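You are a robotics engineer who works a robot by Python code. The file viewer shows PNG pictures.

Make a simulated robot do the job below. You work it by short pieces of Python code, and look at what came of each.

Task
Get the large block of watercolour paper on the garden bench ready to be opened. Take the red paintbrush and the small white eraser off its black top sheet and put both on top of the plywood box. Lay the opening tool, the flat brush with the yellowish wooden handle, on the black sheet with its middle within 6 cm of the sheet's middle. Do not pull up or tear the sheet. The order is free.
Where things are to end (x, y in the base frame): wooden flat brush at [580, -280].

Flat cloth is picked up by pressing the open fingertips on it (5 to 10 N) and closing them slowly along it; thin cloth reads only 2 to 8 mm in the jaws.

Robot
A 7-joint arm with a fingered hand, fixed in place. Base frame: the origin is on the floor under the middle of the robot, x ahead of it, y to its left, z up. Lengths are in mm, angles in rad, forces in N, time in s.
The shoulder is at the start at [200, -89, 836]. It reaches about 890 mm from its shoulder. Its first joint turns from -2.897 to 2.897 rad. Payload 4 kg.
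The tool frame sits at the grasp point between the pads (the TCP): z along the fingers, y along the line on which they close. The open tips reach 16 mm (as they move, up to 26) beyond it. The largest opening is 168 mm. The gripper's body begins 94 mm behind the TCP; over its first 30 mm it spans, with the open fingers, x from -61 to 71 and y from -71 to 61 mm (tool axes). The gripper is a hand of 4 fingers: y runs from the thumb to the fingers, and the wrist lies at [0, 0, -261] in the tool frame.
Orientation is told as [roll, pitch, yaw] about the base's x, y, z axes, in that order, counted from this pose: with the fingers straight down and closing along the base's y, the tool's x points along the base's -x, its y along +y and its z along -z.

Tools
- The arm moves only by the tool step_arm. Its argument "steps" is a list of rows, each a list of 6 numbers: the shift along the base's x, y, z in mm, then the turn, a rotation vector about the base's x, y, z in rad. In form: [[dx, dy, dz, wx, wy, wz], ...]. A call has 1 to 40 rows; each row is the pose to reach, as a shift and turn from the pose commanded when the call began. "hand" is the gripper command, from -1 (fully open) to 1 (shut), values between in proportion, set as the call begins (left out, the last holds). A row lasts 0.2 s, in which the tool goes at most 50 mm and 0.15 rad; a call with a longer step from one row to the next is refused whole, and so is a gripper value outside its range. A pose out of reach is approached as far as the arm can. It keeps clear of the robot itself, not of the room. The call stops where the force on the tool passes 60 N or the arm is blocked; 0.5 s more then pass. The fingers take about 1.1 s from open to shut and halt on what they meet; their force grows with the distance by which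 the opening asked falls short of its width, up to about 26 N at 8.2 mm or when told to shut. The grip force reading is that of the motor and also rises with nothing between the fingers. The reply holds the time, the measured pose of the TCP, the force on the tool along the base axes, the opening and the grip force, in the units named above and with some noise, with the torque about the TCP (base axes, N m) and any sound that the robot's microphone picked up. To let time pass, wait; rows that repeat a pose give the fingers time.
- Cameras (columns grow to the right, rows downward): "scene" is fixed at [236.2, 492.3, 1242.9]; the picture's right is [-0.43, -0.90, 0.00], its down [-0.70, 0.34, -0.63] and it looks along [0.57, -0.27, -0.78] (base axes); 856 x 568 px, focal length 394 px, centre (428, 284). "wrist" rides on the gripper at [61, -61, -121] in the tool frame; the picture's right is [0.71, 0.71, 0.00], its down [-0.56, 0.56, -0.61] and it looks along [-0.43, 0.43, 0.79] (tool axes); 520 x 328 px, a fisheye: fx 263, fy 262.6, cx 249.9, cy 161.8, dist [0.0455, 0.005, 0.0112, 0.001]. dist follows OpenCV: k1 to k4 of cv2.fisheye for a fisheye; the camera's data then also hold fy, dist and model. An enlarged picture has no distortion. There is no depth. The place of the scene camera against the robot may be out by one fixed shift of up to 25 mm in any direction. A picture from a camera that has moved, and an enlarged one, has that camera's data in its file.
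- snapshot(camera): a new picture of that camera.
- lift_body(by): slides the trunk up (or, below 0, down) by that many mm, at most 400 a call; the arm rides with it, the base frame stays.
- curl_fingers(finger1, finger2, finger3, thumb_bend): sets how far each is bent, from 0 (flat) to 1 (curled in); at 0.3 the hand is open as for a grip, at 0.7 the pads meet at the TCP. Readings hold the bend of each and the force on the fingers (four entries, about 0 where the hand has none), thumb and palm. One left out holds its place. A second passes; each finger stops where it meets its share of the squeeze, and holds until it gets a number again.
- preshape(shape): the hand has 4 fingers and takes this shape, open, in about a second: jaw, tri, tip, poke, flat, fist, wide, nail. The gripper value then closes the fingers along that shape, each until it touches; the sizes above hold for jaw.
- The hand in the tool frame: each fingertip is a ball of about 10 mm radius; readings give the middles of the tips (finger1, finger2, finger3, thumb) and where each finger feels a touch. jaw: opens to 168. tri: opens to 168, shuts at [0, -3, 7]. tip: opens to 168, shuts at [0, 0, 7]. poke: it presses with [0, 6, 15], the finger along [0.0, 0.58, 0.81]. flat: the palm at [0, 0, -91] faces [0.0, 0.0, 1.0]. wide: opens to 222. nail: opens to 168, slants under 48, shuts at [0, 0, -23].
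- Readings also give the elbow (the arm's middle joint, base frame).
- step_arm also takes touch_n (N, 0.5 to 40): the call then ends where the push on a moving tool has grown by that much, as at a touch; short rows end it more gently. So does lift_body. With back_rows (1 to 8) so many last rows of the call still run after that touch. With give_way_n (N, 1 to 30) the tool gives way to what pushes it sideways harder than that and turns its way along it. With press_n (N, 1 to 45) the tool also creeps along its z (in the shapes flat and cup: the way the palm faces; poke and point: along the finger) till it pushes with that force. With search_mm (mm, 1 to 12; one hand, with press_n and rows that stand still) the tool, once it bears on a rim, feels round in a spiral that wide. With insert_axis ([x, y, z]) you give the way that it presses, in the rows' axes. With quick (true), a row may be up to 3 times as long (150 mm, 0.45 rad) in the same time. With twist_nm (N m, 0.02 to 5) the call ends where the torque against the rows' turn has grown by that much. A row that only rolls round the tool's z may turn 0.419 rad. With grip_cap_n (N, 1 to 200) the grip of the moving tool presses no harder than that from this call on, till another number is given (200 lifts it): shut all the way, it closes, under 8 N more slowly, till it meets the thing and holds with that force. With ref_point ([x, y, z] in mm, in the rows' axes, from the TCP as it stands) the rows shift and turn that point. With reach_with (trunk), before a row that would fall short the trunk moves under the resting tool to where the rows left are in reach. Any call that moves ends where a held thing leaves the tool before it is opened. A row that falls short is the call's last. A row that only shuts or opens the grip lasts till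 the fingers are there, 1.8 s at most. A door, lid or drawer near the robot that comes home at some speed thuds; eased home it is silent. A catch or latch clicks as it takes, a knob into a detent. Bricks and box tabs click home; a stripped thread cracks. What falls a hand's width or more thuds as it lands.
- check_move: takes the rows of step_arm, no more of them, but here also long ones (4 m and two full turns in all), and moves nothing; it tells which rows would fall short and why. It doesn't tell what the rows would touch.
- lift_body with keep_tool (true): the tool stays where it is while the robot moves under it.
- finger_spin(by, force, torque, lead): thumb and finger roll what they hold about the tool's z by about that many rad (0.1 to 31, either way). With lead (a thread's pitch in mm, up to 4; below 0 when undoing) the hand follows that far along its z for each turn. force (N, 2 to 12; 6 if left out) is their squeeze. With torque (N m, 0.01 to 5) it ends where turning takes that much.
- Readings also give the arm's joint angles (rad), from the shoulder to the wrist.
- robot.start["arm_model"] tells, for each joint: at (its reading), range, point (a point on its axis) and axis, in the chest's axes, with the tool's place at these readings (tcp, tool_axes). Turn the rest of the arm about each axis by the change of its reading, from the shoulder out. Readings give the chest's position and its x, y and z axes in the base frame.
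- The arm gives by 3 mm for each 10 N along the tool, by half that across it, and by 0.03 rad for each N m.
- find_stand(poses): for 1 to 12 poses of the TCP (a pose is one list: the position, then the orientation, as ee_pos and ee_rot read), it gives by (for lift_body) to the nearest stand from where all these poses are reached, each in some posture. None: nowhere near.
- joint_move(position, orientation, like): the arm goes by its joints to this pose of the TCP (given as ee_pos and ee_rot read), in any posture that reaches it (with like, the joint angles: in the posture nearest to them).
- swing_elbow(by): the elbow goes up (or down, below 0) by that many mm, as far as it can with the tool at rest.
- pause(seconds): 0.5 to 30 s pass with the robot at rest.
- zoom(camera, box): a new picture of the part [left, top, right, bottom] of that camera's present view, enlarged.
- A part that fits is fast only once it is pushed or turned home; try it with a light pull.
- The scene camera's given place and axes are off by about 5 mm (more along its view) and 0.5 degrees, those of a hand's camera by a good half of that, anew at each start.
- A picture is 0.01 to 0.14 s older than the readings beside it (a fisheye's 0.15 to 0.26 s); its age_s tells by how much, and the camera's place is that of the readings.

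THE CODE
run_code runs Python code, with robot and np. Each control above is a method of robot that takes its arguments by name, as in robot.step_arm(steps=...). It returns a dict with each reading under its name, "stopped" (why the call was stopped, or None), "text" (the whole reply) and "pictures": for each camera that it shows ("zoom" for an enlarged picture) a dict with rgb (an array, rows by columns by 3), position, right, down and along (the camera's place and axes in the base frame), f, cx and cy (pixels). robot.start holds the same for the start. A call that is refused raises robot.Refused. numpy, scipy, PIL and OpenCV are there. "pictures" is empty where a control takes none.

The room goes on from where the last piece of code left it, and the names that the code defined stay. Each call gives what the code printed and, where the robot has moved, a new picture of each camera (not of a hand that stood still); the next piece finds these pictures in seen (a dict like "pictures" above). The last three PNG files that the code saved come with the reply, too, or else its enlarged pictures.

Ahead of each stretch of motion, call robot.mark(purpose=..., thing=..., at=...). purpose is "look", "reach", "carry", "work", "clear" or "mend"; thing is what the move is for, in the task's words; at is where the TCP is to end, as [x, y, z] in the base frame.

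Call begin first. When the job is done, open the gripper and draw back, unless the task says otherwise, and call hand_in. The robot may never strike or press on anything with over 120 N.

Request:
begin()

```text
The code runs in /workdir/runs/start0.
time_s: 0.0
ee_pos: [522.6, -68.2, 839.7]
ee_rot: [0.001, 0.0, 0.002]
ft_force: [0.4, 0.0, 0.6]
moment: [0.01, -0.01, -0.01]
finger_gap: 168.0
grasp_force: 0.2
shape: jaw
bend: [0.3, 0.3, 0.3, 0.3]
finger forces: [0.1, 0.0, 0.0, 0.0, 0.0, 0.0]
fingertips: [[92.6, 0.2, 7.5], [-0.7, 93.3, 6.7], [-92.6, -0.1, 6.5], [-0.1, -93.0, 7.0]]
joint angles: [0.564, -0.625, 0.033, 1.929, 0.0, 1.182, -1.51]
elbow: [243.1, -85.7, 1175.5]
trunk travel left (down, up): [-400.0, 190.0]
chest position: [-0.3, 0.0, 916.5]
chest axes: [[1.0, 0.0, 0.0], [0.0, 1.0, 0.0], [0.0, 0.0, 1.0]]
at 0 s; pictures: scene, wrist
```

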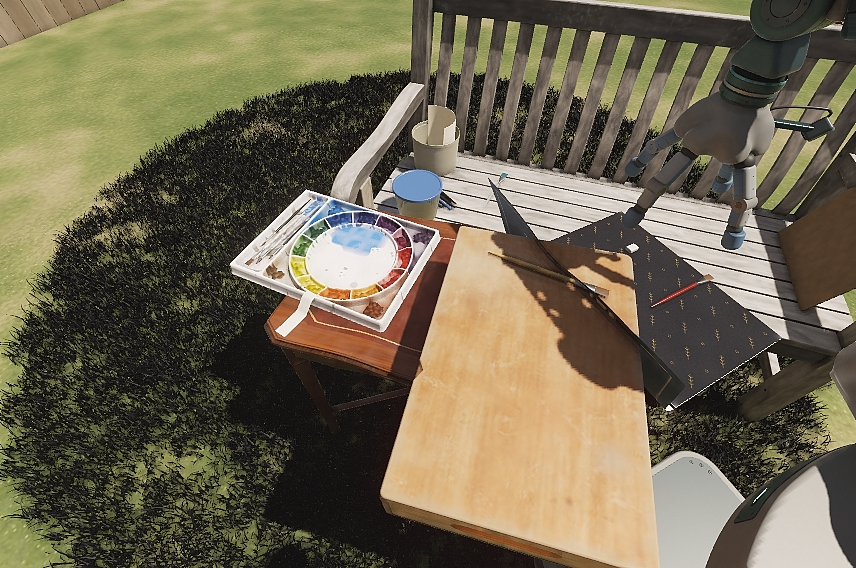

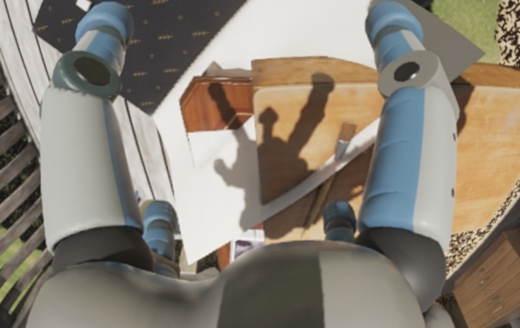

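```python
from PIL import Image
import json
print(robot.start.keys())
for k,v in robot.start['pictures'].items():
    print(k,{a:b for a,b in v.items() if a!='rgb'})
print(robot.start['arm_model'])
S0=robot.start['pictures']['scene']; W0=robot.start['pictures']['wrist']
z1=robot.zoom(camera='scene',box=[470,160,800,420])
z2=robot.zoom(camera='scene',box=[600,220,740,320])
z3=robot.zoom(camera='scene',box=[475,225,625,325])
print(z1['text'])
for z in (z1,z2,z3):
    print({a:b for a,b in z['pictures']['zoom'].items() if a!='rgb'}, z['pictures']['zoom']['rgb'].shape)
```

```text
dict_keys(['stopped', 'text', 'time_s', 'ee_pos', 'ee_rot', 'ft_force', 'moment', 'finger_gap', 'grasp_force', 'shape', 'bend', 'finger forces', 'fingertips', 'joint angles', 'elbow', 'trunk travel left (down, up)', 'chest position', 'chest axes', 'pictures', 'arm_model'])
scene {'position': array([ 236.2,  492.3, 1242.9]), 'right': array([-0.4303, -0.9027,  0.    ]), 'down': array([-0.7036,  0.3354, -0.6265]), 'along': array([ 0.5655, -0.2696, -0.7794]), 'f': 393.8, 'cx': 428.0, 'cy': 284.0, 'age_s': 0.063}
wrist {'position': array([ 463. , -129.4,  961.8]), 'right': array([-7.076e-01,  7.066e-01,  6.000e-04]), 'down': array([0.5577, 0.5578, 0.6147]), 'along': array([ 0.434 ,  0.4353, -0.7888]), 'f': 263.0, 'cx': 249.9, 'cy': 161.8, 'fy': 262.6, 'dist': array([0.0455, 0.005 , 0.0112, 0.001 ]), 'model': 'fisheye', 'age_s': 0.225}
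{'at': [0.56304, -0.62465, 0.03264, 1.92807, -0.00017, 1.18089, -1.50919], 'range': [[-2.86234, 2.86234], [-2.35619, 2.35619], [-1.46608, 2.05949], [0.03491, 2.56563], [-1.46608, 1.46608], [-2.00713, 2.00713], [-3.00197, 3.00197]], 'point': [[60.0, 0.0, -159.7], [200.4, -88.6, -79.7], [200.4, -88.6, 0.1], [244.8, -85.9, 261.0], [453.7, -73.0, 213.9], [522.8, -68.7, 185.4], [522.8, -68.7, 115.4]], 'axis': [[0.0, 0.0, -1.0], [0.0, 0.0, -1.0], [-0.0615, 0.9981, 0.0], [-0.0615, 0.9981, 0.0], [-0.3794, -0.0234, -0.9249], [-0.0616, 0.9981, 0.0001], [0.0, 0.0001, -1.0]], 'slides': [False, False, False, False, False, False, False], 'tcp': [522.8, -68.7, -75.4], 'tool_axes': [[-1.0, 0.0, 0.0], [0.0, 1.0, 0.0001], [0.0, 0.0001, -1.0]]}
2.18 times; it has an f, cx and cy of its own
{'position': array([ 236.2,  492.3, 1242.9]), 'right': array([-0.4303, -0.9027,  0.    ]), 'down': array([-0.7036,  0.3354, -0.6265]), 'along': array([ 0.5655, -0.2696, -0.7794]), 'f': 860.2, 'cx': -24.2, 'cy': 270.9, 'age_s': 0.063} (568, 856, 3)
{'position': array([ 236.2,  492.3, 1242.9]), 'right': array([-0.4303, -0.9027,  0.    ]), 'down': array([-0.7036,  0.3354, -0.6265]), 'along': array([ 0.5655, -0.2696, -0.7794]), 'f': 2236.5, 'cx': -946.6, 'cy': 363.5, 'age_s': 0.063} (568, 856, 3)
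{'position': array([ 236.2,  492.3, 1242.9]), 'right': array([-0.4303, -0.9027,  0.    ]), 'down': array([-0.7036,  0.3354, -0.6265]), 'along': array([ 0.5655, -0.2696, -0.7794]), 'f': 2236.5, 'cx': -265.0, 'cy': 335.1, 'age_s': 0.063} (568, 856, 3)
at 0 s; pictures: 002_zoom.png, 003_zoom.png, 004_zoom.png
```

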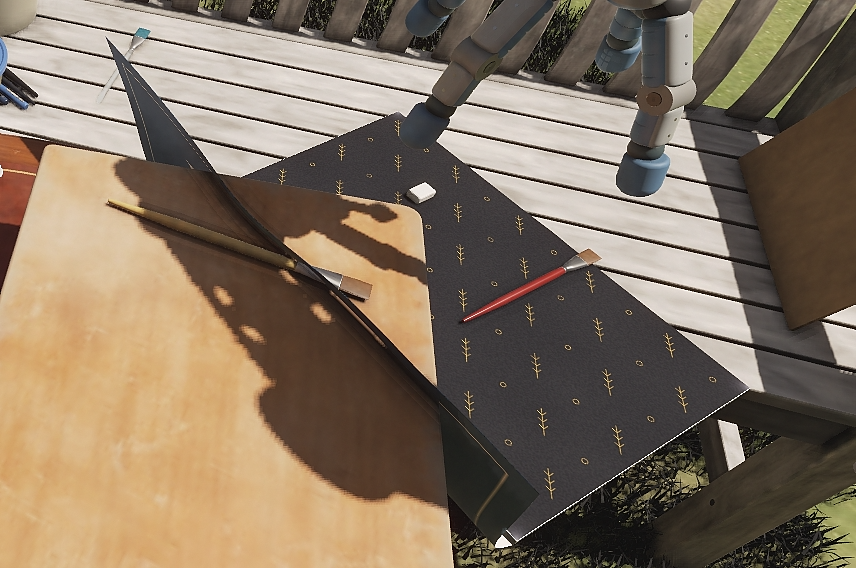

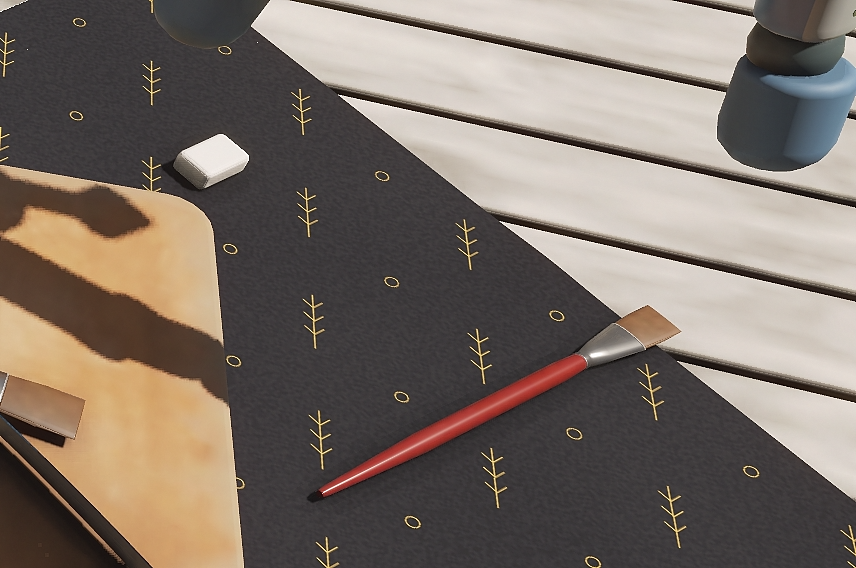

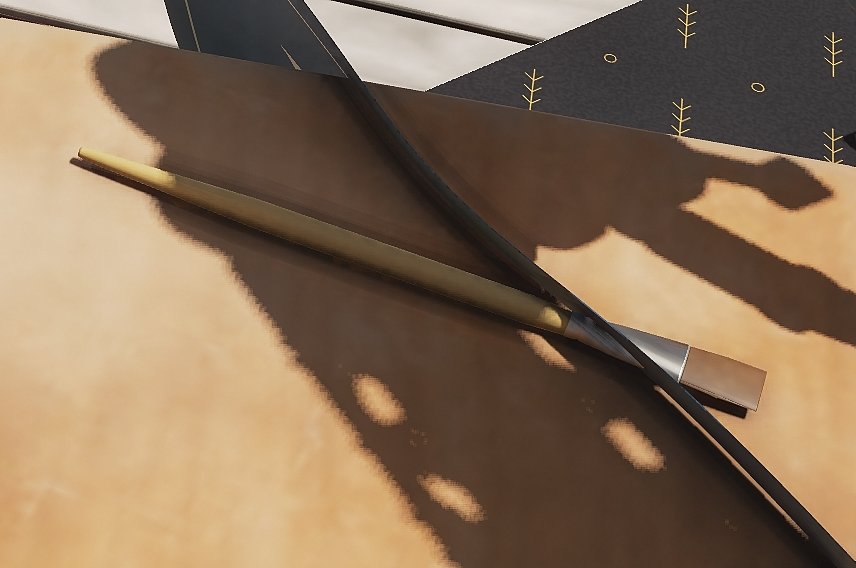

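```python
import cv2
w=robot.snapshot(camera='wrist')['pictures']['wrist']
Image.fromarray(w['rgb']).resize((1560,984),Image.LANCZOS).save('w_big.png')
za=robot.zoom(camera='wrist',box=[150,20,470,300])['pictures']['zoom']
zb=robot.zoom(camera='wrist',box=[0,0,260,170])['pictures']['zoom']
Image.fromarray(za['rgb']).resize((za['rgb'].shape[1]*2,za['rgb'].shape[0]*2),Image.LANCZOS).save('za.png')
Image.fromarray(zb['rgb']).resize((zb['rgb'].shape[1]*2,zb['rgb'].shape[0]*2),Image.LANCZOS).save('zb.png')
for z in (w,za,zb): print({a:b for a,b in z.items() if a!='rgb'}, z['rgb'].shape)
```

```text
{'position': array([ 463. , -129.4,  961.8]), 'right': array([-7.076e-01,  7.066e-01,  6.000e-04]), 'down': array([0.5577, 0.5578, 0.6147]), 'along': array([ 0.434 ,  0.4353, -0.7888]), 'f': 263.0, 'cx': 249.9, 'cy': 161.8, 'fy': 262.6, 'dist': array([0.0455, 0.005 , 0.0112, 0.001 ]), 'model': 'fisheye', 'age_s': 0.225} (328, 520, 3)
{'position': array([ 463. , -129.4,  961.8]), 'right': array([-7.076e-01,  7.066e-01,  6.000e-04]), 'down': array([0.5577, 0.5578, 0.6147]), 'along': array([ 0.434 ,  0.4353, -0.7888]), 'f': 325.3, 'cx': 141.1, 'cy': 263.5, 'age_s': 0.225} (520, 520, 3)
{'position': array([ 463. , -129.4,  961.8]), 'right': array([-7.076e-01,  7.066e-01,  6.000e-04]), 'down': array([0.5577, 0.5578, 0.6147]), 'along': array([ 0.434 ,  0.4353, -0.7888]), 'f': 341.7, 'cx': 505.0, 'cy': 416.5, 'age_s': 0.225} (520, 520, 3)
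at 0 s; pictures: w_big.png, za.png, zb.png
```

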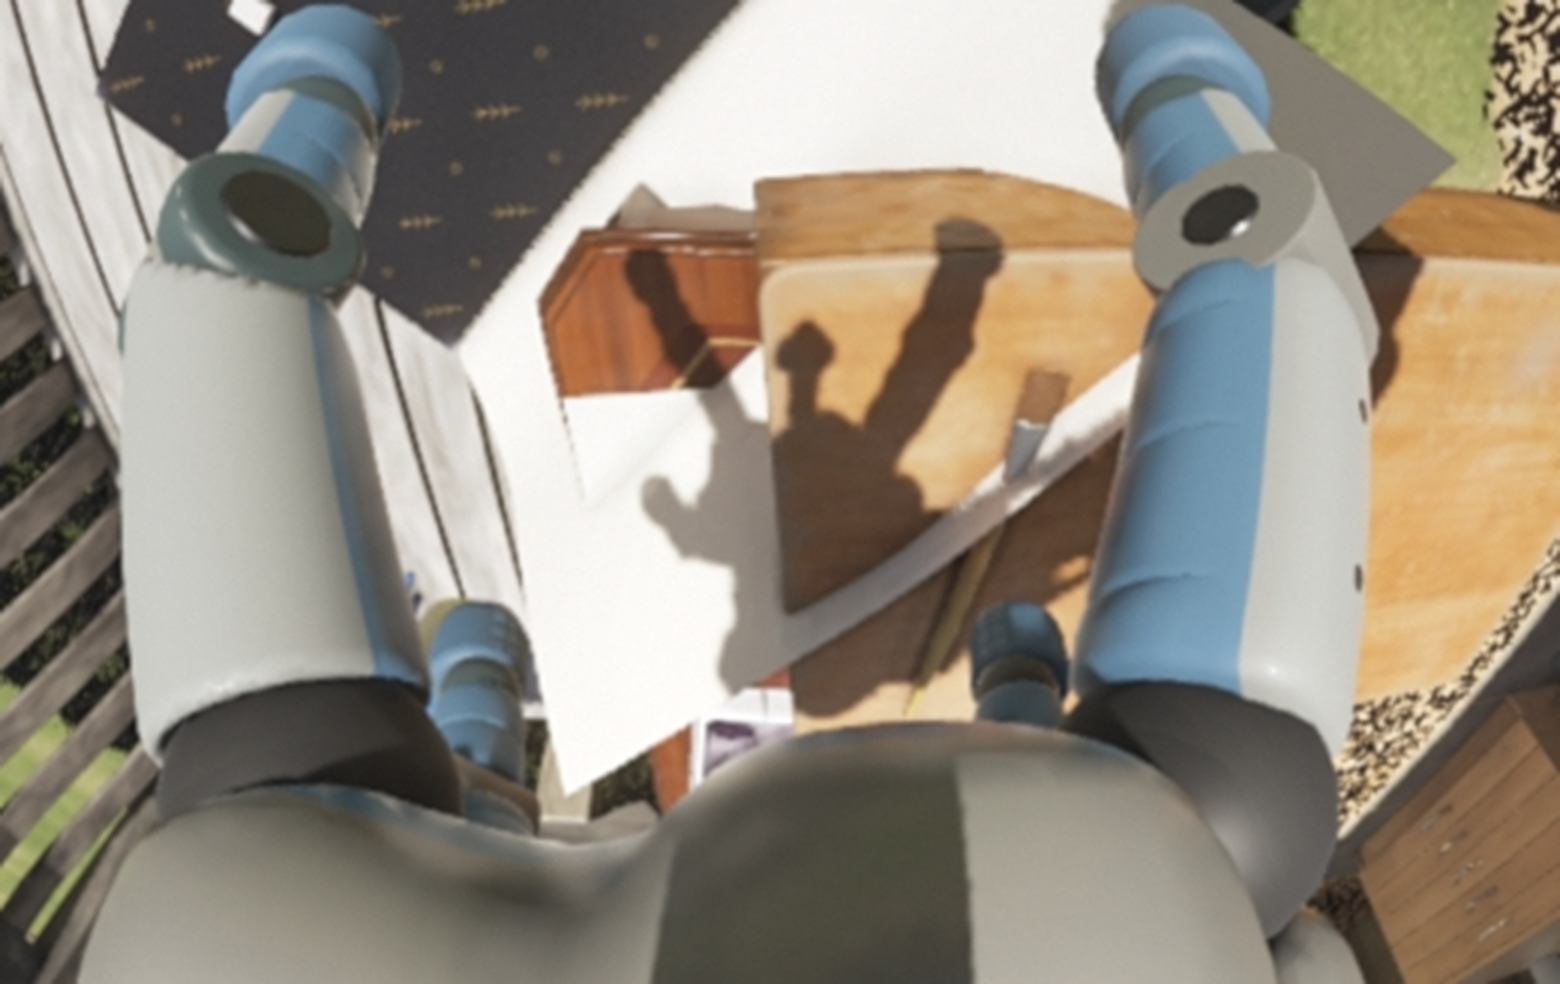

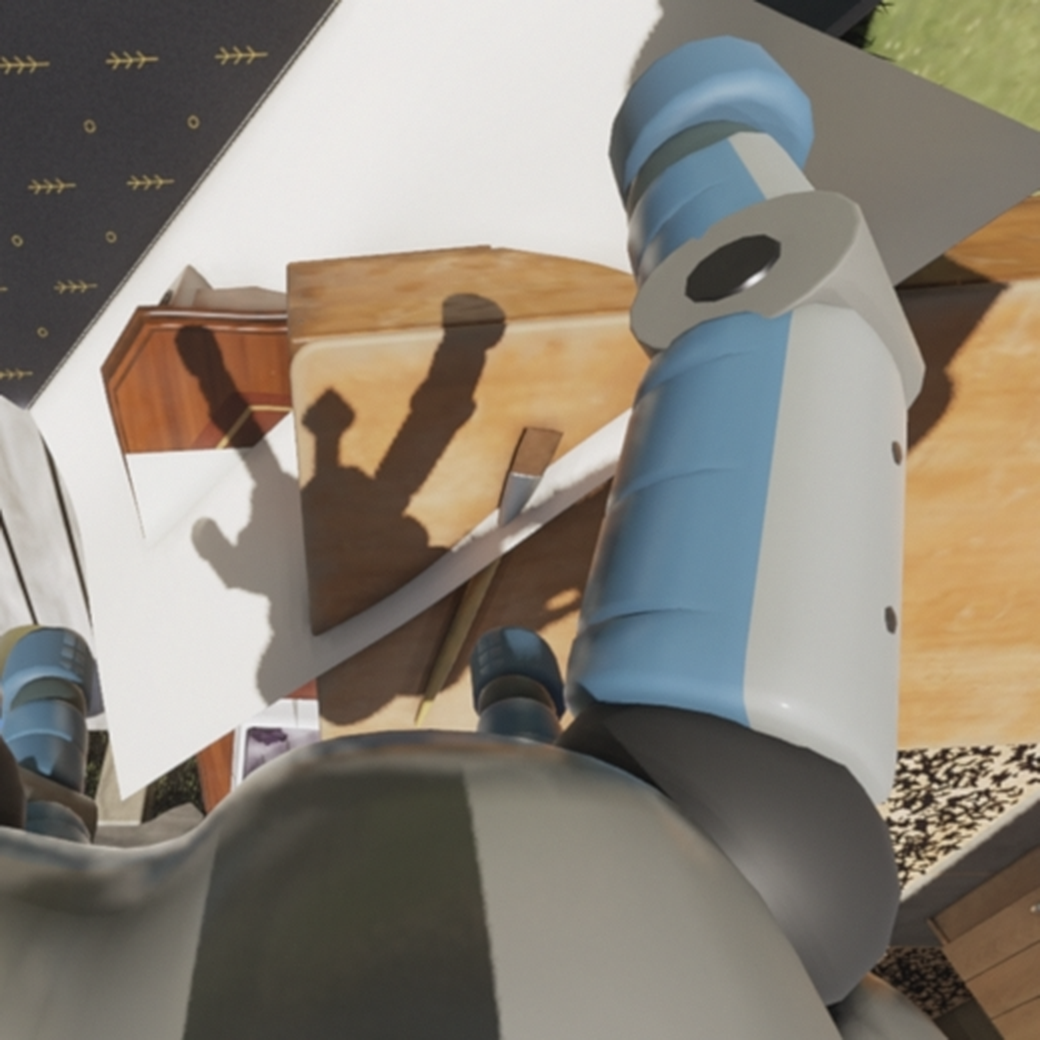

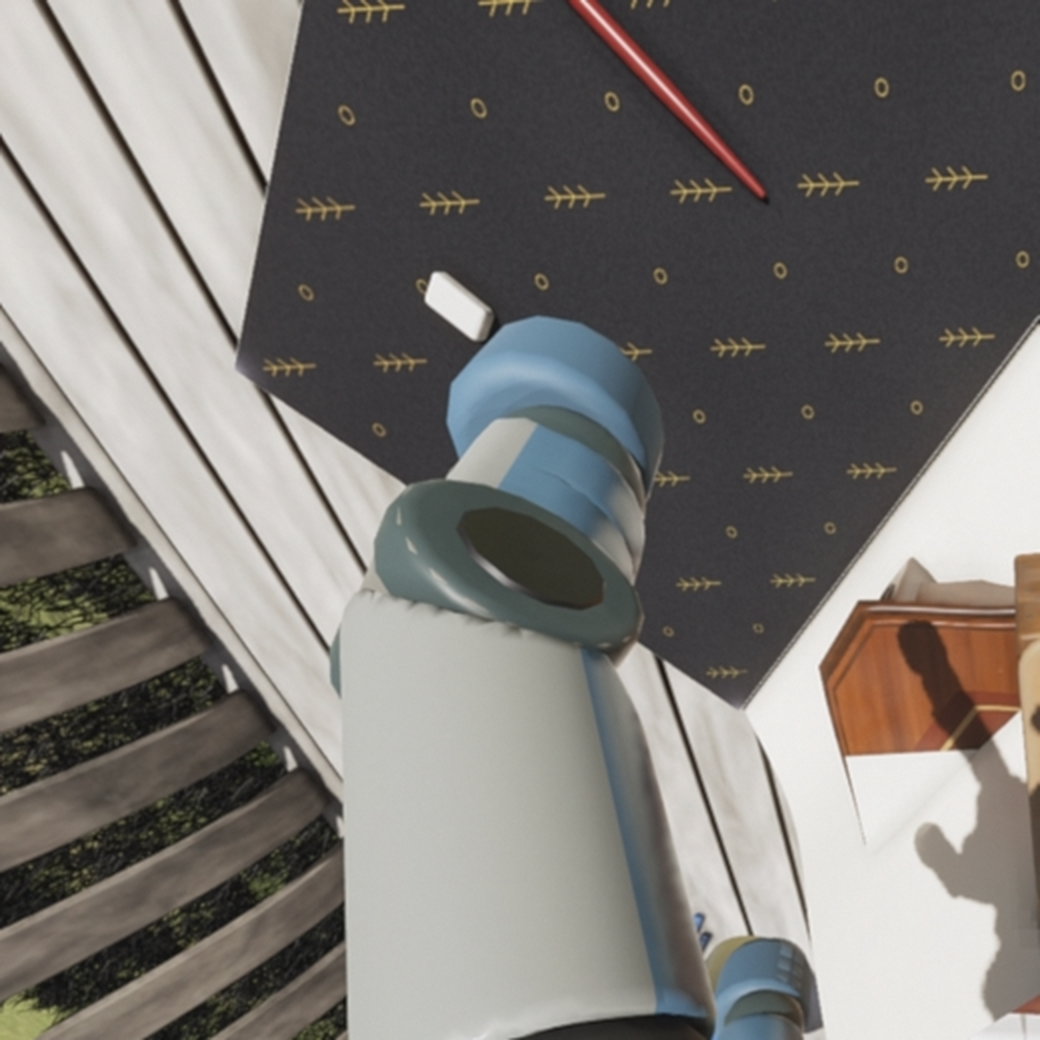

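```python
def ray(P,u,v):
    if P.get('model')=='fisheye':
        K=np.array([[P['f'],0,P['cx']],[0,P['fy'],P['cy']],[0,0,1]])
        x,y=cv2.fisheye.undistortPoints(np.array([[[u,v]]],float),K,np.array(P['dist']))[0,0]
    else:
        x,y=(u-P['cx'])/P['f'],(v-P['cy'])/P['f']
    d=np.array(P['along'])+x*np.array(P['right'])+y*np.array(P['down'])
    return np.array(P['position'],float),d/np.linalg.norm(d)
def onz(P,u,v,z):
    o,d=ray(P,u,v); return o+d*(z-o[2])/d[2]
def tri(*obs):
    A=np.zeros((3,3));b=np.zeros(3);rs=[ray(*o) for o in obs]
    for o,d in rs:
        M=np.eye(3)-np.outer(d,d);A+=M;b+=M@o
    p=np.linalg.solve(A,b)
    return p,[float(np.linalg.norm(np.cross(p-o,d))) for o,d in rs]
def proj(P,p):
    q=np.array(p,float)-P['position'];x,y,z=q@P['right'],q@P['down'],q@P['along']
    if P.get('model')=='fisheye':
        r=np.hypot(x,y);th=np.arctan2(r,z);k=P['dist'];td=th*(1+k[0]*th**2+k[1]*th**4+k[2]*th**6+k[3]*th**8)
        return np.array([P['cx']+P['f']*td*x/r,P['cy']+P['fy']*td*y/r])
    return np.array([P['cx']+P['f']*x/z,P['cy']+P['f']*y/z])
np.set_printoptions(precision=1,suppress=True)
Z1,Z2,Z3=[z['pictures']['zoom'] for z in (z1,z2,z3)]
def show(n,r): print(n,r[0],np.round(r[1],1))
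show('red tip',tri((Z2,321,493),(zb,764/2,197/2)))
show('eraser',tri((Z2,212,155),(zb,457/2,305/2)))
show('sheet far corner',tri((Z1,397,112),(zb,237/2,367/2)))
show('flat tip',tri((Z3,80,152),(za,419/2,722/2)))
show('flat bristle c1',tri((Z3,767,372),(za,526/2,428/2)))
show('flat bristle c2',tri((Z3,757,410),(za,561/2,431/2)))
show('cover corner far',tri((Z1,107,37),(za,124/2,797/2)))
show('cover corner near',tri((Z1,540,493),(w,1455/3,160/3)))
show('box corner',tri((Z1,420,211),(za,297/2,348/2)))
zs=[robot.zoom(camera='wrist',box=b)['pictures']['zoom'] for b in ([280,100,400,250],[0,0,130,60],[130,0,400,100])]
for i,z in enumerate(zs):
    Image.fromarray(z['rgb']).resize((z['rgb'].shape[1]*2,z['rgb'].shape[0]*2),Image.LANCZOS).save(f'zs{i}.png')
    print({a:b for a,b in z.items() if a in('f','cx','cy')}, z['rgb'].shape)
```

```text
red tip [ 522.3 -263.1  432.1] [7.1 7.1]
eraser [ 695.1 -363.1  441.3] [4.5 4.5]
sheet far corner [ 832.2 -453.9  433. ] [3.6 3.6]
flat tip [643.8 174.9 715. ] [3.1 3.1]
flat bristle c1 [479.9  38.9 716.8] [6.6 6.6]
flat bristle c2 [470.2  51.2 716.3] [6.6 6.6]
cover corner far [811.9  77.5 737.6] [1.5 1.5]
cover corner near [298.8  72.6 727.4] [8.1 8.1]
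box corner [525.  -54.1 714.2] [6.3 6.3]
{'f': 801.8, 'cx': -48.1, 'cy': 211.7} (520, 520, 3)
{'f': 536.0, 'cx': 792.3, 'cy': 632.6} (520, 520, 3)
{'f': 411.5, 'cx': 225.5, 'cy': 467.9} (520, 520, 3)
at 0 s; pictures: zs0.png, zs1.png, zs2.png
```

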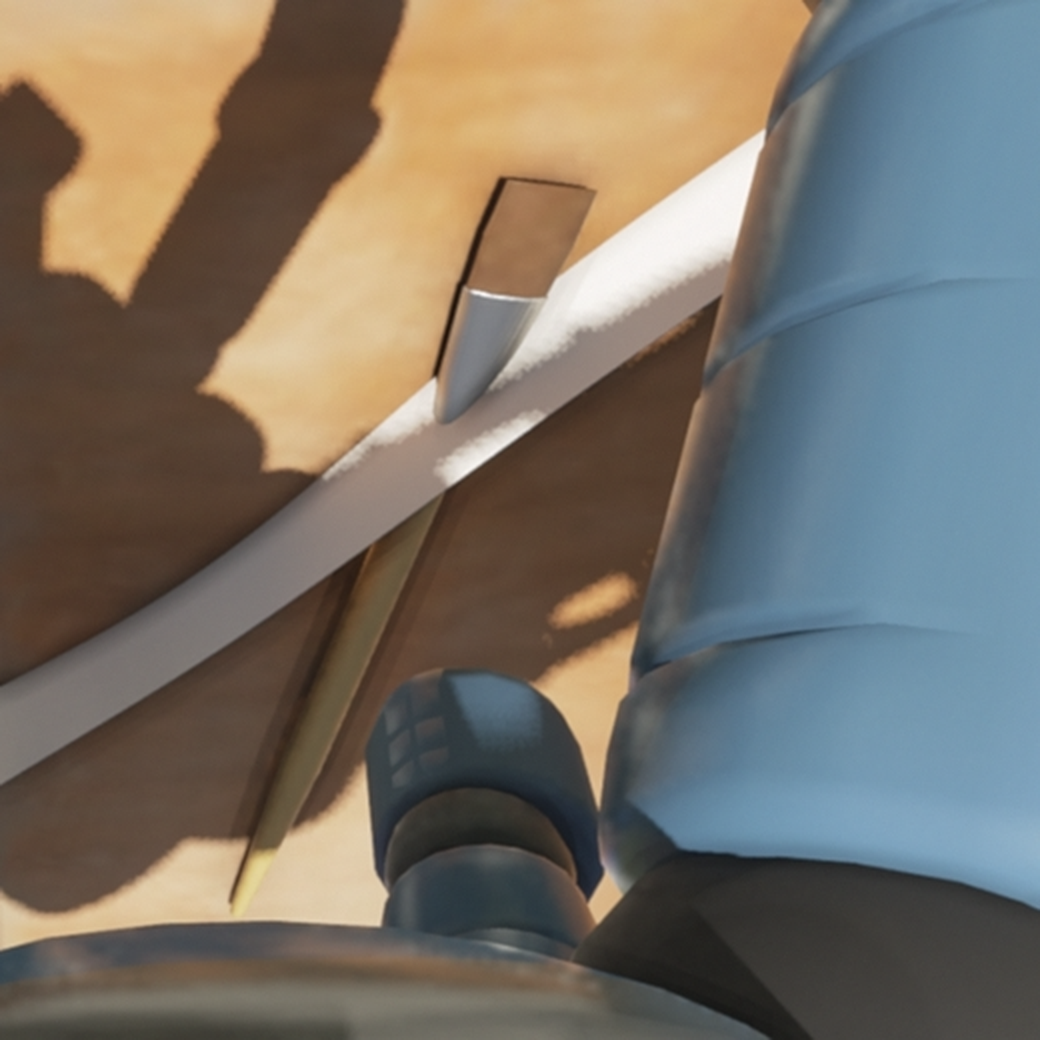

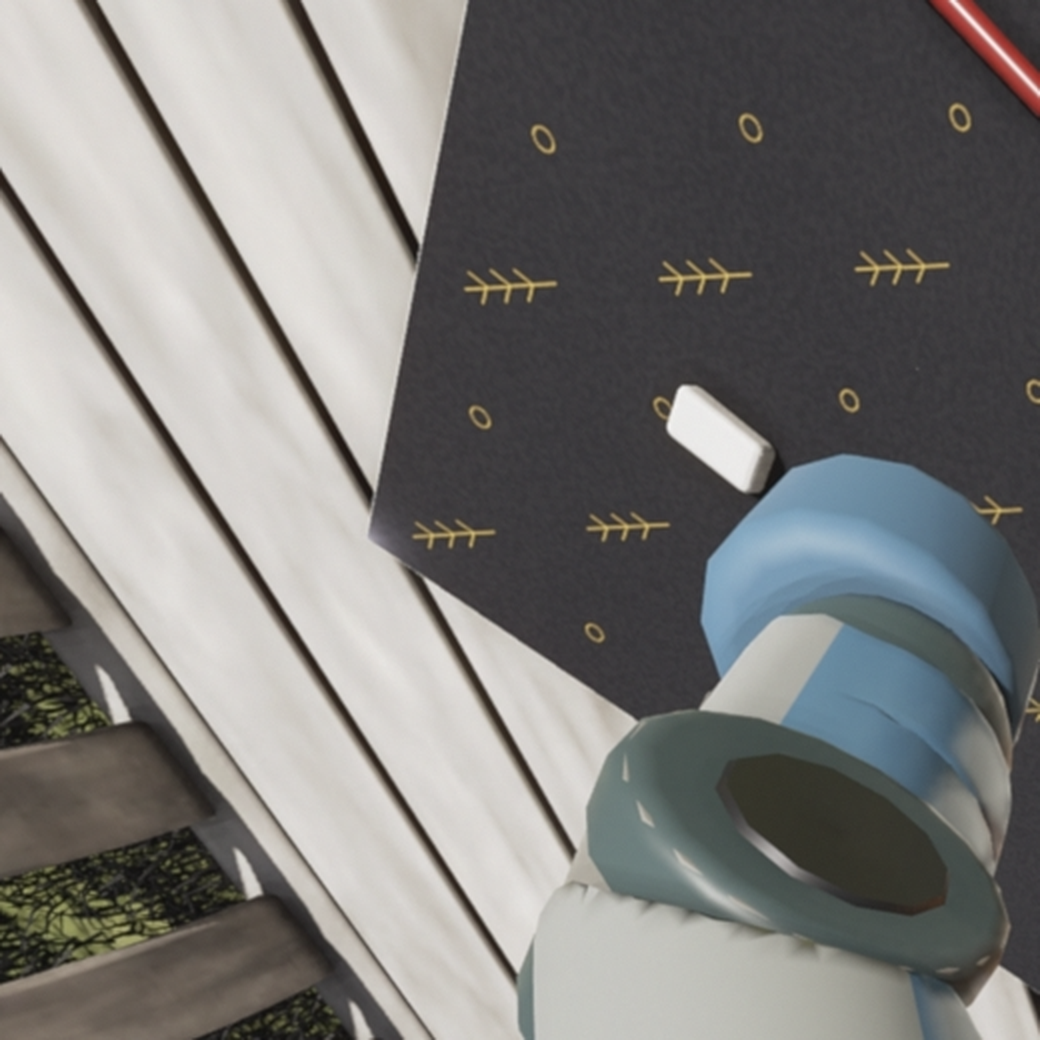

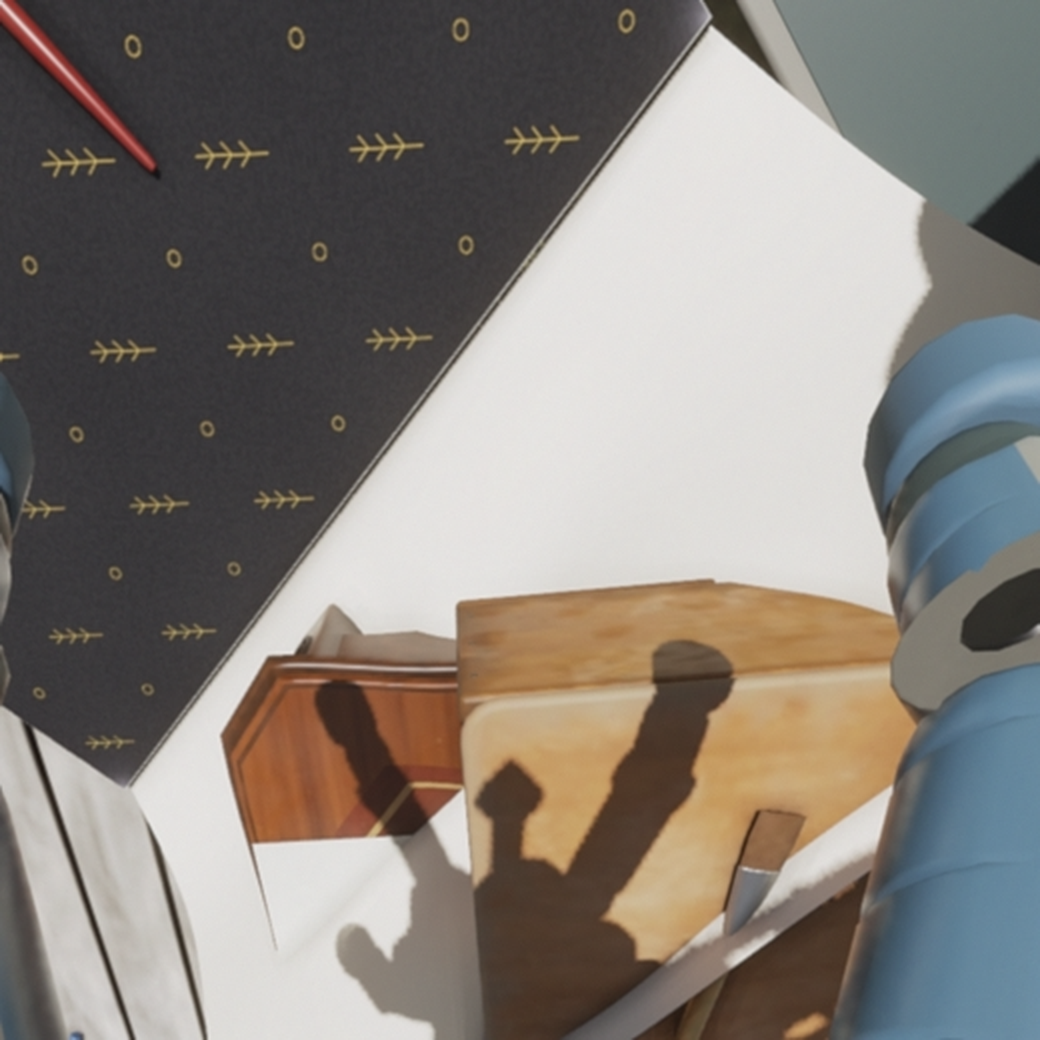

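```python
from scipy.spatial.transform import Rotation as Rot
R0=np.diag([-1.,1.,-1.])
def Rtool(rpy): return Rot.from_euler('xyz',rpy).as_matrix()@R0
st=robot.start
Rt=Rtool(st['ee_rot'])
tips=[np.array(st['ee_pos'])+Rt@np.array(t) for t in st['fingertips']]
zh=robot.zoom(camera='scene',box=[600,130,780,260])['pictures']['zoom']
im=zh['rgb'].copy()
for t in tips:
    p=proj(zh,t); r=10*zh['f']/((t-zh['position'])@zh['along']); print(t,p,r)
    cv2.circle(im,(int(round(p[0])),int(round(p[1]))),int(r),(255,0,0),1)
Image.fromarray(im).resize((1712,1136),Image.LANCZOS).save('a.png')
im=w['rgb'].copy(); im=cv2.resize(im,None,fx=3,fy=3,interpolation=cv2.INTER_CUBIC)
for t in tips:
    p=(proj(w,t)+.5)*3; r=3*10*w['f']/np.linalg.norm(t-w['position']); print(p,r)
    cv2.circle(im,(int(round(p[0])),int(round(p[1]))),int(r),(255,0,0),1)
Image.fromarray(im).save('b.png')
```

```text
[430.  -68.2 832.2] [535.  474.3] 29.621315180157705
[523.1  25.1 833.1] [127.8 384.6] 28.314314527911957
[615.2 -68.1 833.2] [144.6 175.6] 25.125201238023894
[ 522.9 -161.2  832.6] [503.  244.6] 26.14252425066879
[1145.9  108.3] 53.64332558145741
[1009.3  644.1] 37.592014448200736
[499.9 642.7] 37.847278049349626
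[363.5 106.8] 54.076714434020126
at 0 s; pictures: a.png, b.png
```

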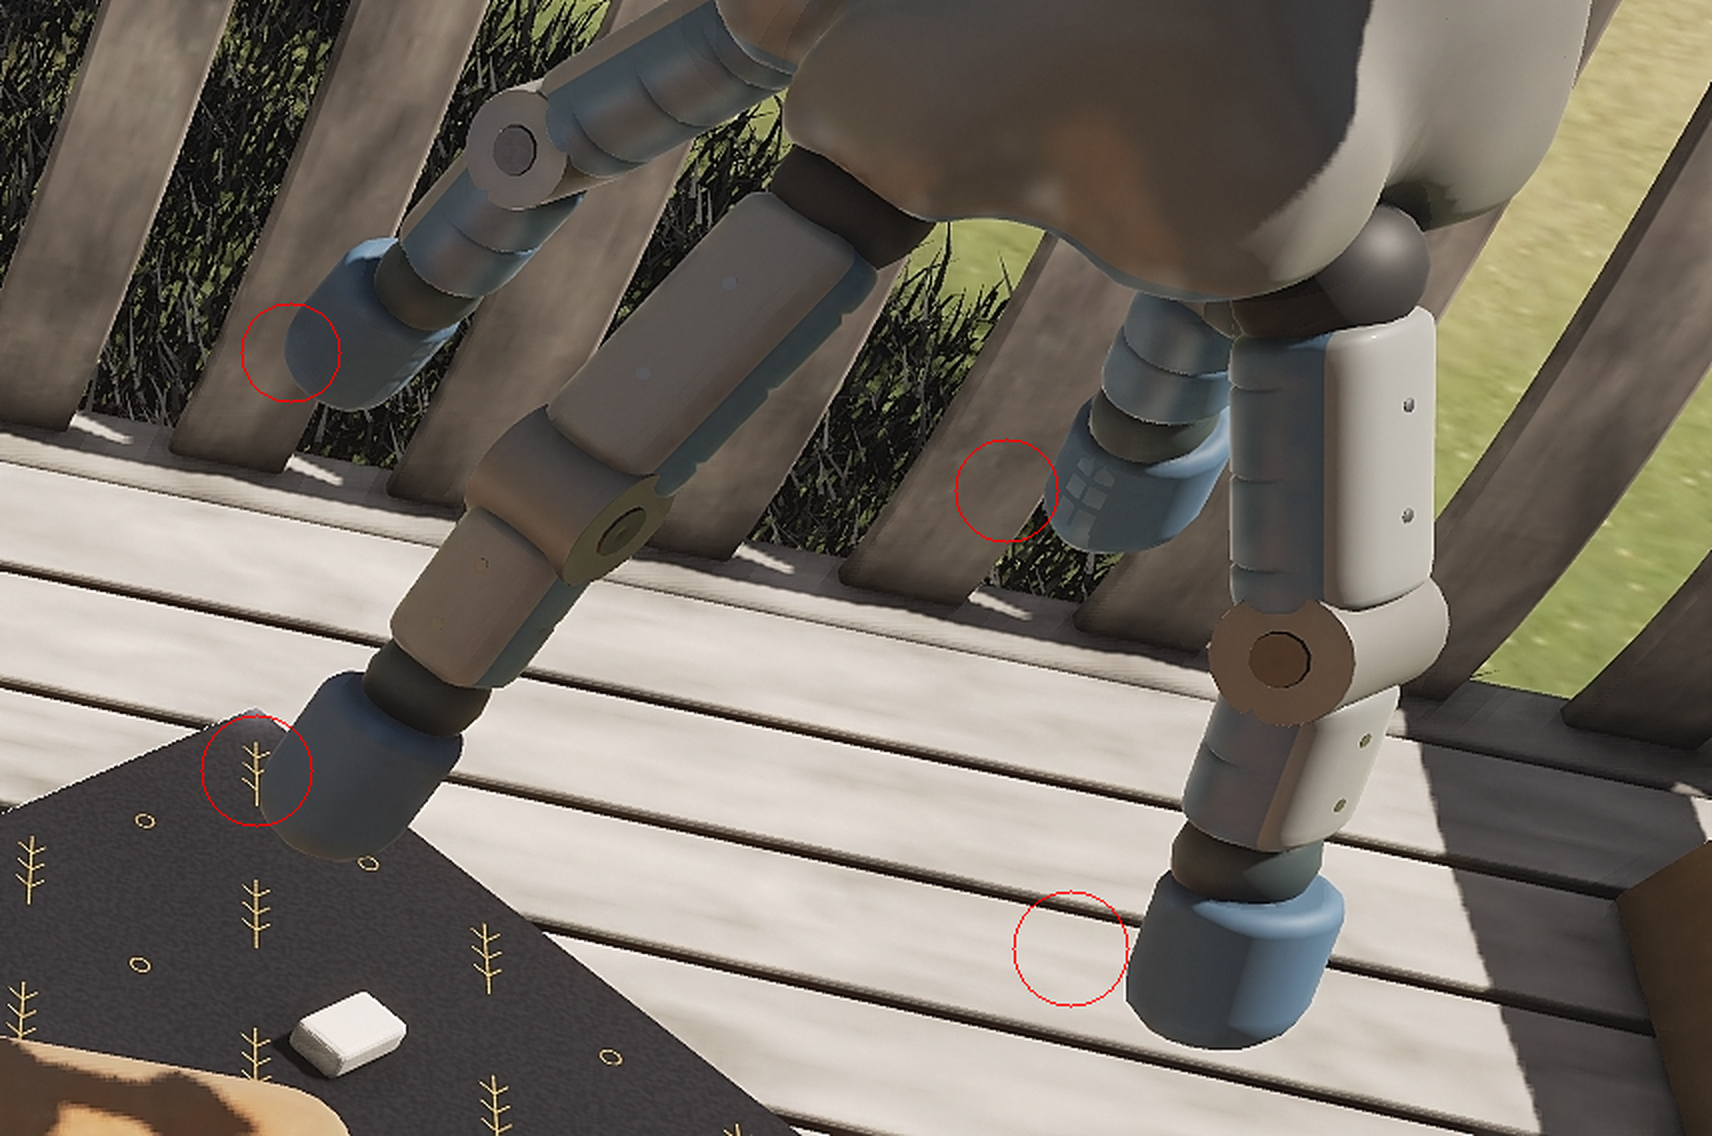

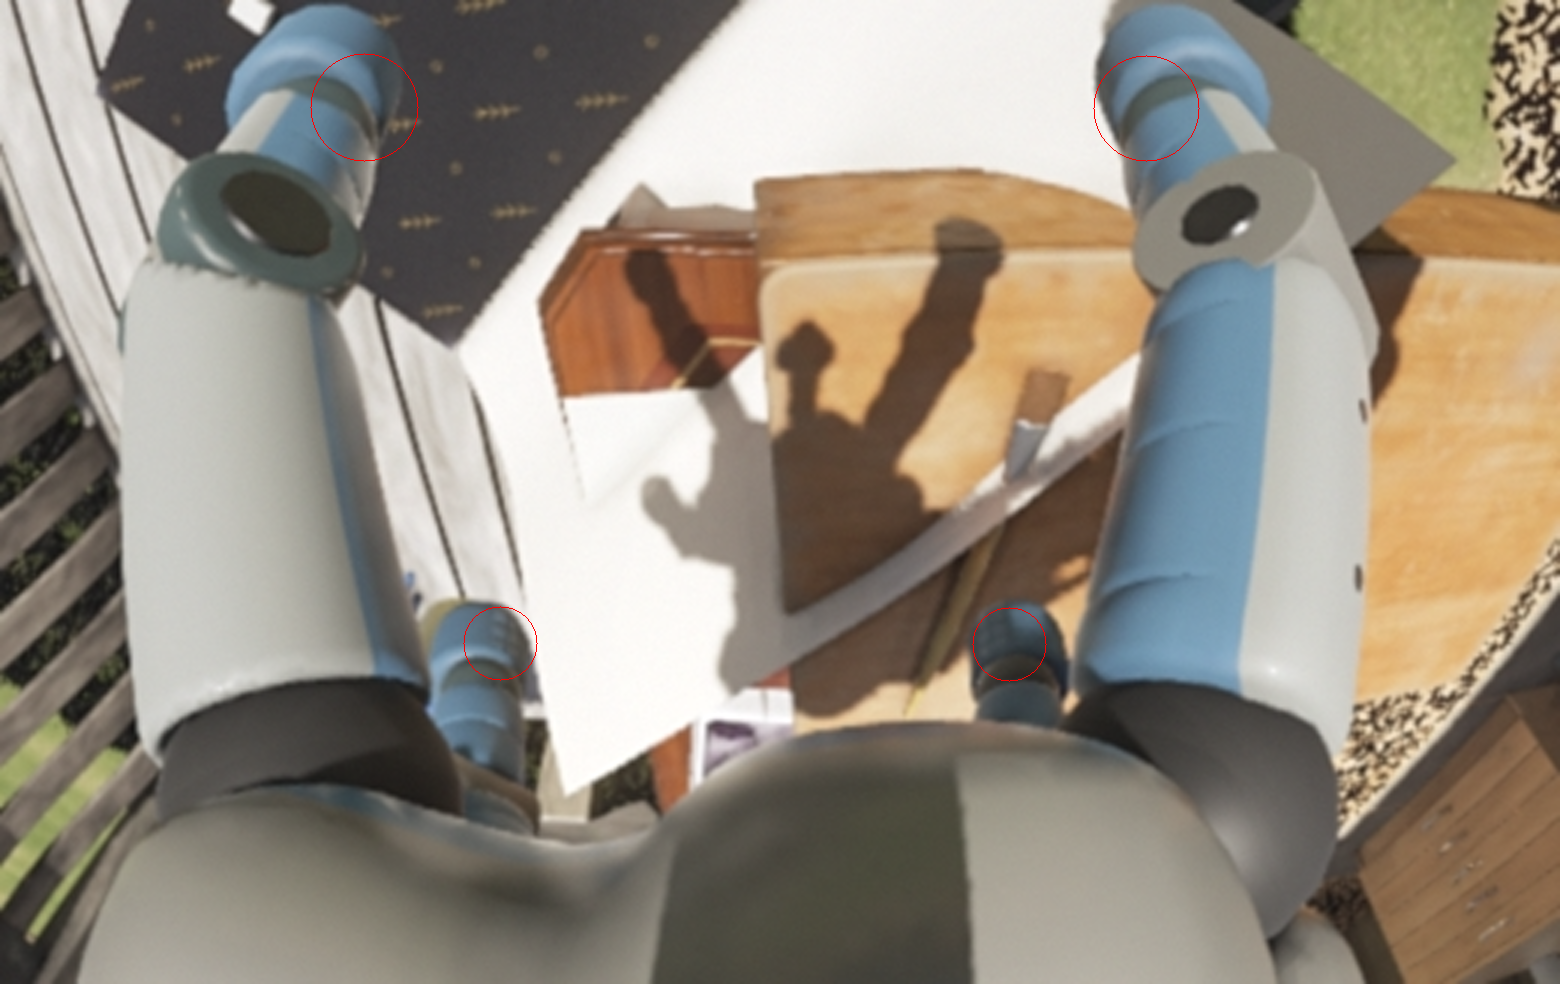

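```python
from scipy.optimize import least_squares
def adj(P,t,r,Rref=None):
    Q=dict(P); Rm=Rot.from_rotvec(r).as_matrix()
    if Rref is not None:
        Rm=Rref@Rm@Rref.T; t=Rref@t
    Q['position']=np.array(P['position'])+t
    for k in('right','down','along'): Q[k]=Rm@np.array(P[k])
    return Q
def h(u,v,s=2): return ((u+.5)/s-.5,(v+.5)/s-.5)
sheet_pairs=[((Z2,224,49),(zb,*h(306,292))),((Z2,230,249),(zb,*h(541,281))),((Z2,234,361),(zb,*h(660,275))),((Z2,239,483),(zb,*h(780,270))),
((Z2,382,176),(zb,*h(346,114))),((Z2,391,282),(zb,*h(478,107))),((Z2,401,397),(zb,*h(611,101))),((Z2,412,522),(zb,*h(745,94))),((Z2,79,22),(zb,*h(379,429))),
((Z1,503,384),(zb,*h(881,87))),((Z1,508,442),(zb,*h(1018,80)))]
free_pairs=[((Z3,80,152),(zs[0],*h(236,912))),((Z3,767,372),(zs[0],*h(505,178))),((Z3,757,410),(zs[0],*h(596,190))),((Z1,107,37),(za,*h(124,797))),((Z2,321,493),(zb,*h(764,197)))]
discs=[(zh,*h(1279,659),(-1,1,0)),(zh,*h(621,533),(-1,1,1)),(zh,*h(514,150),(1,1,0)),(w,*h(277,212,3),(-1,-1,1)),(w,*h(1220,214,3),(-1,-1,0))]
tcp0=np.array(st['ee_pos'])
def cam(P,x): return adj(P,x[0:3],x[3:6]) if abs(P['position'][1]-492.3)<1 else adj(P,x[6:9],x[9:12],Rt)
def res(x):
    r=[x[0:3]/15,x[3:6]/0.007,x[6:9]/2.5,x[9:12]/0.004]
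    for a,b in sheet_pairs:
        pa=onz(cam(a[0],x),a[1],a[2],x[12]);pb=onz(cam(b[0],x),b[1],b[2],x[12]); r.append((pa-pb)[:2]/1.0)
    for a,b in free_pairs:
        p,e=tri((cam(a[0],x),*a[1:]),(cam(b[0],x),*b[1:])); r.append([e[0]/0.5])
    for P,u,v,(sx,sy,sw) in discs:
        a,b,c=x[13:16]
        p=tcp0+(np.array([sx*b,sy*a,c]) if sw else np.array([sx*a,sy*b,c]))
        o,d=ray(cam(P,x),u,v); r.append(np.cross(p-o,d)/1.0)
    return np.concatenate(r)
x0=np.zeros(16);x0[12]=433;x0[13:]=[90,12,50]
sol=least_squares(res,x0,x_scale=np.r_[[1]*3,[.001]*3,[1]*3,[.001]*3,[1]*4]);X=sol.x
print(X[0:3],X[3:6]*1000,X[6:9],X[9:12]*1000,X[12:],sol.cost);print(res(X))
C=lambda P:cam(P,X)
for a,b in free_pairs: show('',tri((C(a[0]),*a[1:]),(C(b[0]),*b[1:])))
show('eraser',tri((C(Z2),212,155),(C(zb),*h(457,305))))
show('box corner',tri((C(Z1),420,211),(C(za),297/2,348/2)))
zs_=X[12]
print('sheet corners',[onz(C(Z1),u,v,zs_) for u,v in[(397,112),(749,390),(512,542)]], onz(C(zb),*h(744,708),zs_),onz(C(zs[2]),*h(710,18),zs_))
print('red',[onz(C(Z2),u,v,zs_+5) for u,v in[(321,493),(450,428),(583,360),(631,335),(665,318)]])
```

```text
[12.6 11.3 -6.2] [-3.9 -2.4 -2. ] [ 0.3  1.4 -0.2] [-0.6 -1.4 -1.6] [418.3  78.9  11.3  50.6] 3.6959713835512793
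[ 0.8  0.8 -0.4 -0.6 -0.3 -0.3  0.1  0.6 -0.1 -0.2 -0.4 -0.4  0.5 -0.2
 -0.2  0.3 -0.1  0.  -0.5 -0.8  0.1  0.1  0.1  0.4 -0.3  0.4 -0.3  0.5
  0.2  0.1  0.4 -0.3  0.5 -0.2  0.5  0.   0.1  0.8  0.8 -0.2 -0.3  0.3
  0.2  0.1  0.   0.1  0.2 -0.2 -0.3 -0.  -0.2 -0.   0.1  0.1]
 [652.6 185.  712.1] [0.3 0.3]
 [486.4  46.5 711.6] [0. 0.]
 [476.3  59.6 712.3] [0.1 0.1]
 [824.1  85.7 732.5] [0.4 0.4]
 [ 530.2 -261.3  425.2] [0.4 0.4]
eraser [ 708.4 -367.5  427.5] [1.1 1.1]
box corner [533.1 -48.4 707. ] [0.2 0.2]
sheet corners [array([ 850.4, -460.8,  418.3]), array([ 325.9, -482.1,  418.3]), array([ 313. , -110.3,  418.3])] [830.  -92.5 418.3] [ 312.1 -115.   418.3]
red [array([ 530.5, -263.2,  423.3]), array([ 532.4, -344.3,  423.3]), array([ 534.9, -432.5,  423.3]), array([ 536. , -465.6,  423.3]), array([ 536.5, -489.1,  423.3])]
at 0 s; pictures: none, as the robot has not moved
```

```python
def topview(P,z,xr,yr,s):
    # image: up = +x, left = +y
    xs=np.arange(xr[1],xr[0],-1/s);ys=np.arange(yr[1],yr[0],-1/s)
    Xg,Yg=np.meshgrid(xs,ys,indexing='ij')
    q=np.stack([Xg,Yg,np.full_like(Xg,z)],-1)-P['position']
    x,y,zz=q@P['right'],q@P['down'],q@P['along']
    if P.get('model')=='fisheye':
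        r=np.hypot(x,y);th=np.arctan2(r,zz);k=P['dist'];td=th*(1+k[0]*th**2+k[1]*th**4+k[2]*th**6+k[3]*th**8)
        u=P['cx']+P['f']*td*x/r;v=P['cy']+P['fy']*td*y/r
    else: u=P['cx']+P['f']*x/zz;v=P['cy']+P['f']*y/zz
    return cv2.remap(P['rgb'],u.astype('f4'),v.astype('f4'),cv2.INTER_CUBIC)
def grid(im,xr,yr,s,g):
    im=im.copy()
    for x in range(int(np.ceil(xr[0]/g)*g),int(xr[1]),g):
        r=int(round((xr[1]-x)*s));ov=im.copy();cv2.line(ov,(0,r),(im.shape[1],r),(0,255,255),1);im=cv2.addWeighted(ov,.4,im,.6,0);cv2.putText(im,str(x),(2,r-2),0,.45,(0,255,0),1)
    for y in range(int(np.ceil(yr[0]/g)*g),int(yr[1]),g):
        c=int(round((yr[1]-y)*s));ov=im.copy();cv2.line(ov,(c,0),(c,im.shape[0]),(0,255,255),1);im=cv2.addWeighted(ov,.4,im,.6,0);cv2.putText(im,str(y),(c+2,12),0,.45,(0,255,0),1)
    return im
def tv(P,z,xr,yr,s,g): return grid(topview(P,z,xr,yr,s),xr,yr,s,g)
Image.fromarray(tv(C(S0),706,(-50,900),(-400,650),1,100)).save('a.png')
Image.fromarray(tv(C(S0),415,(100,1300),(-1000,200),0.9,100)).save('b.png')
e1=tv(C(Z2),428,(670,750),(-410,-330),6,10);e2=tv(C(zs[1]),428,(670,750),(-410,-330),6,10)
Image.fromarray(np.hstack([e1,e2])).save('c.png')
for nm,p in [('red',[533,-385,408,0,0,-1.55]),('flat',[580,129,697,0,0,-2.485]),('flat2',[580,129,697,0,0,0.656]),('er',[708,-367,408,0,0,-1.57]),('er10',[708,-367,408,0,-0.17,-1.57]),('lay',[590,-280,408,0,0,-2.2])]:
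    print(nm,robot.find_stand(poses=[p]))
```

```text
red {'stopped': None, 'text': 'by: 0.0', 'by': 0.0, 'pictures': {}}
flat {'stopped': None, 'text': 'by: 0.0', 'by': 0.0, 'pictures': {}}
flat2 {'stopped': None, 'text': 'by: 0.0', 'by': 0.0, 'pictures': {}}
er {'stopped': None, 'text': 'by: None', 'by': None, 'pictures': {}}
er10 {'stopped': None, 'text': 'by: None', 'by': None, 'pictures': {}}
lay {'stopped': None, 'text': 'by: 0.0', 'by': 0.0, 'pictures': {}}
at 0 s; pictures: scene, wrist, a.png, b.png, c.png
```

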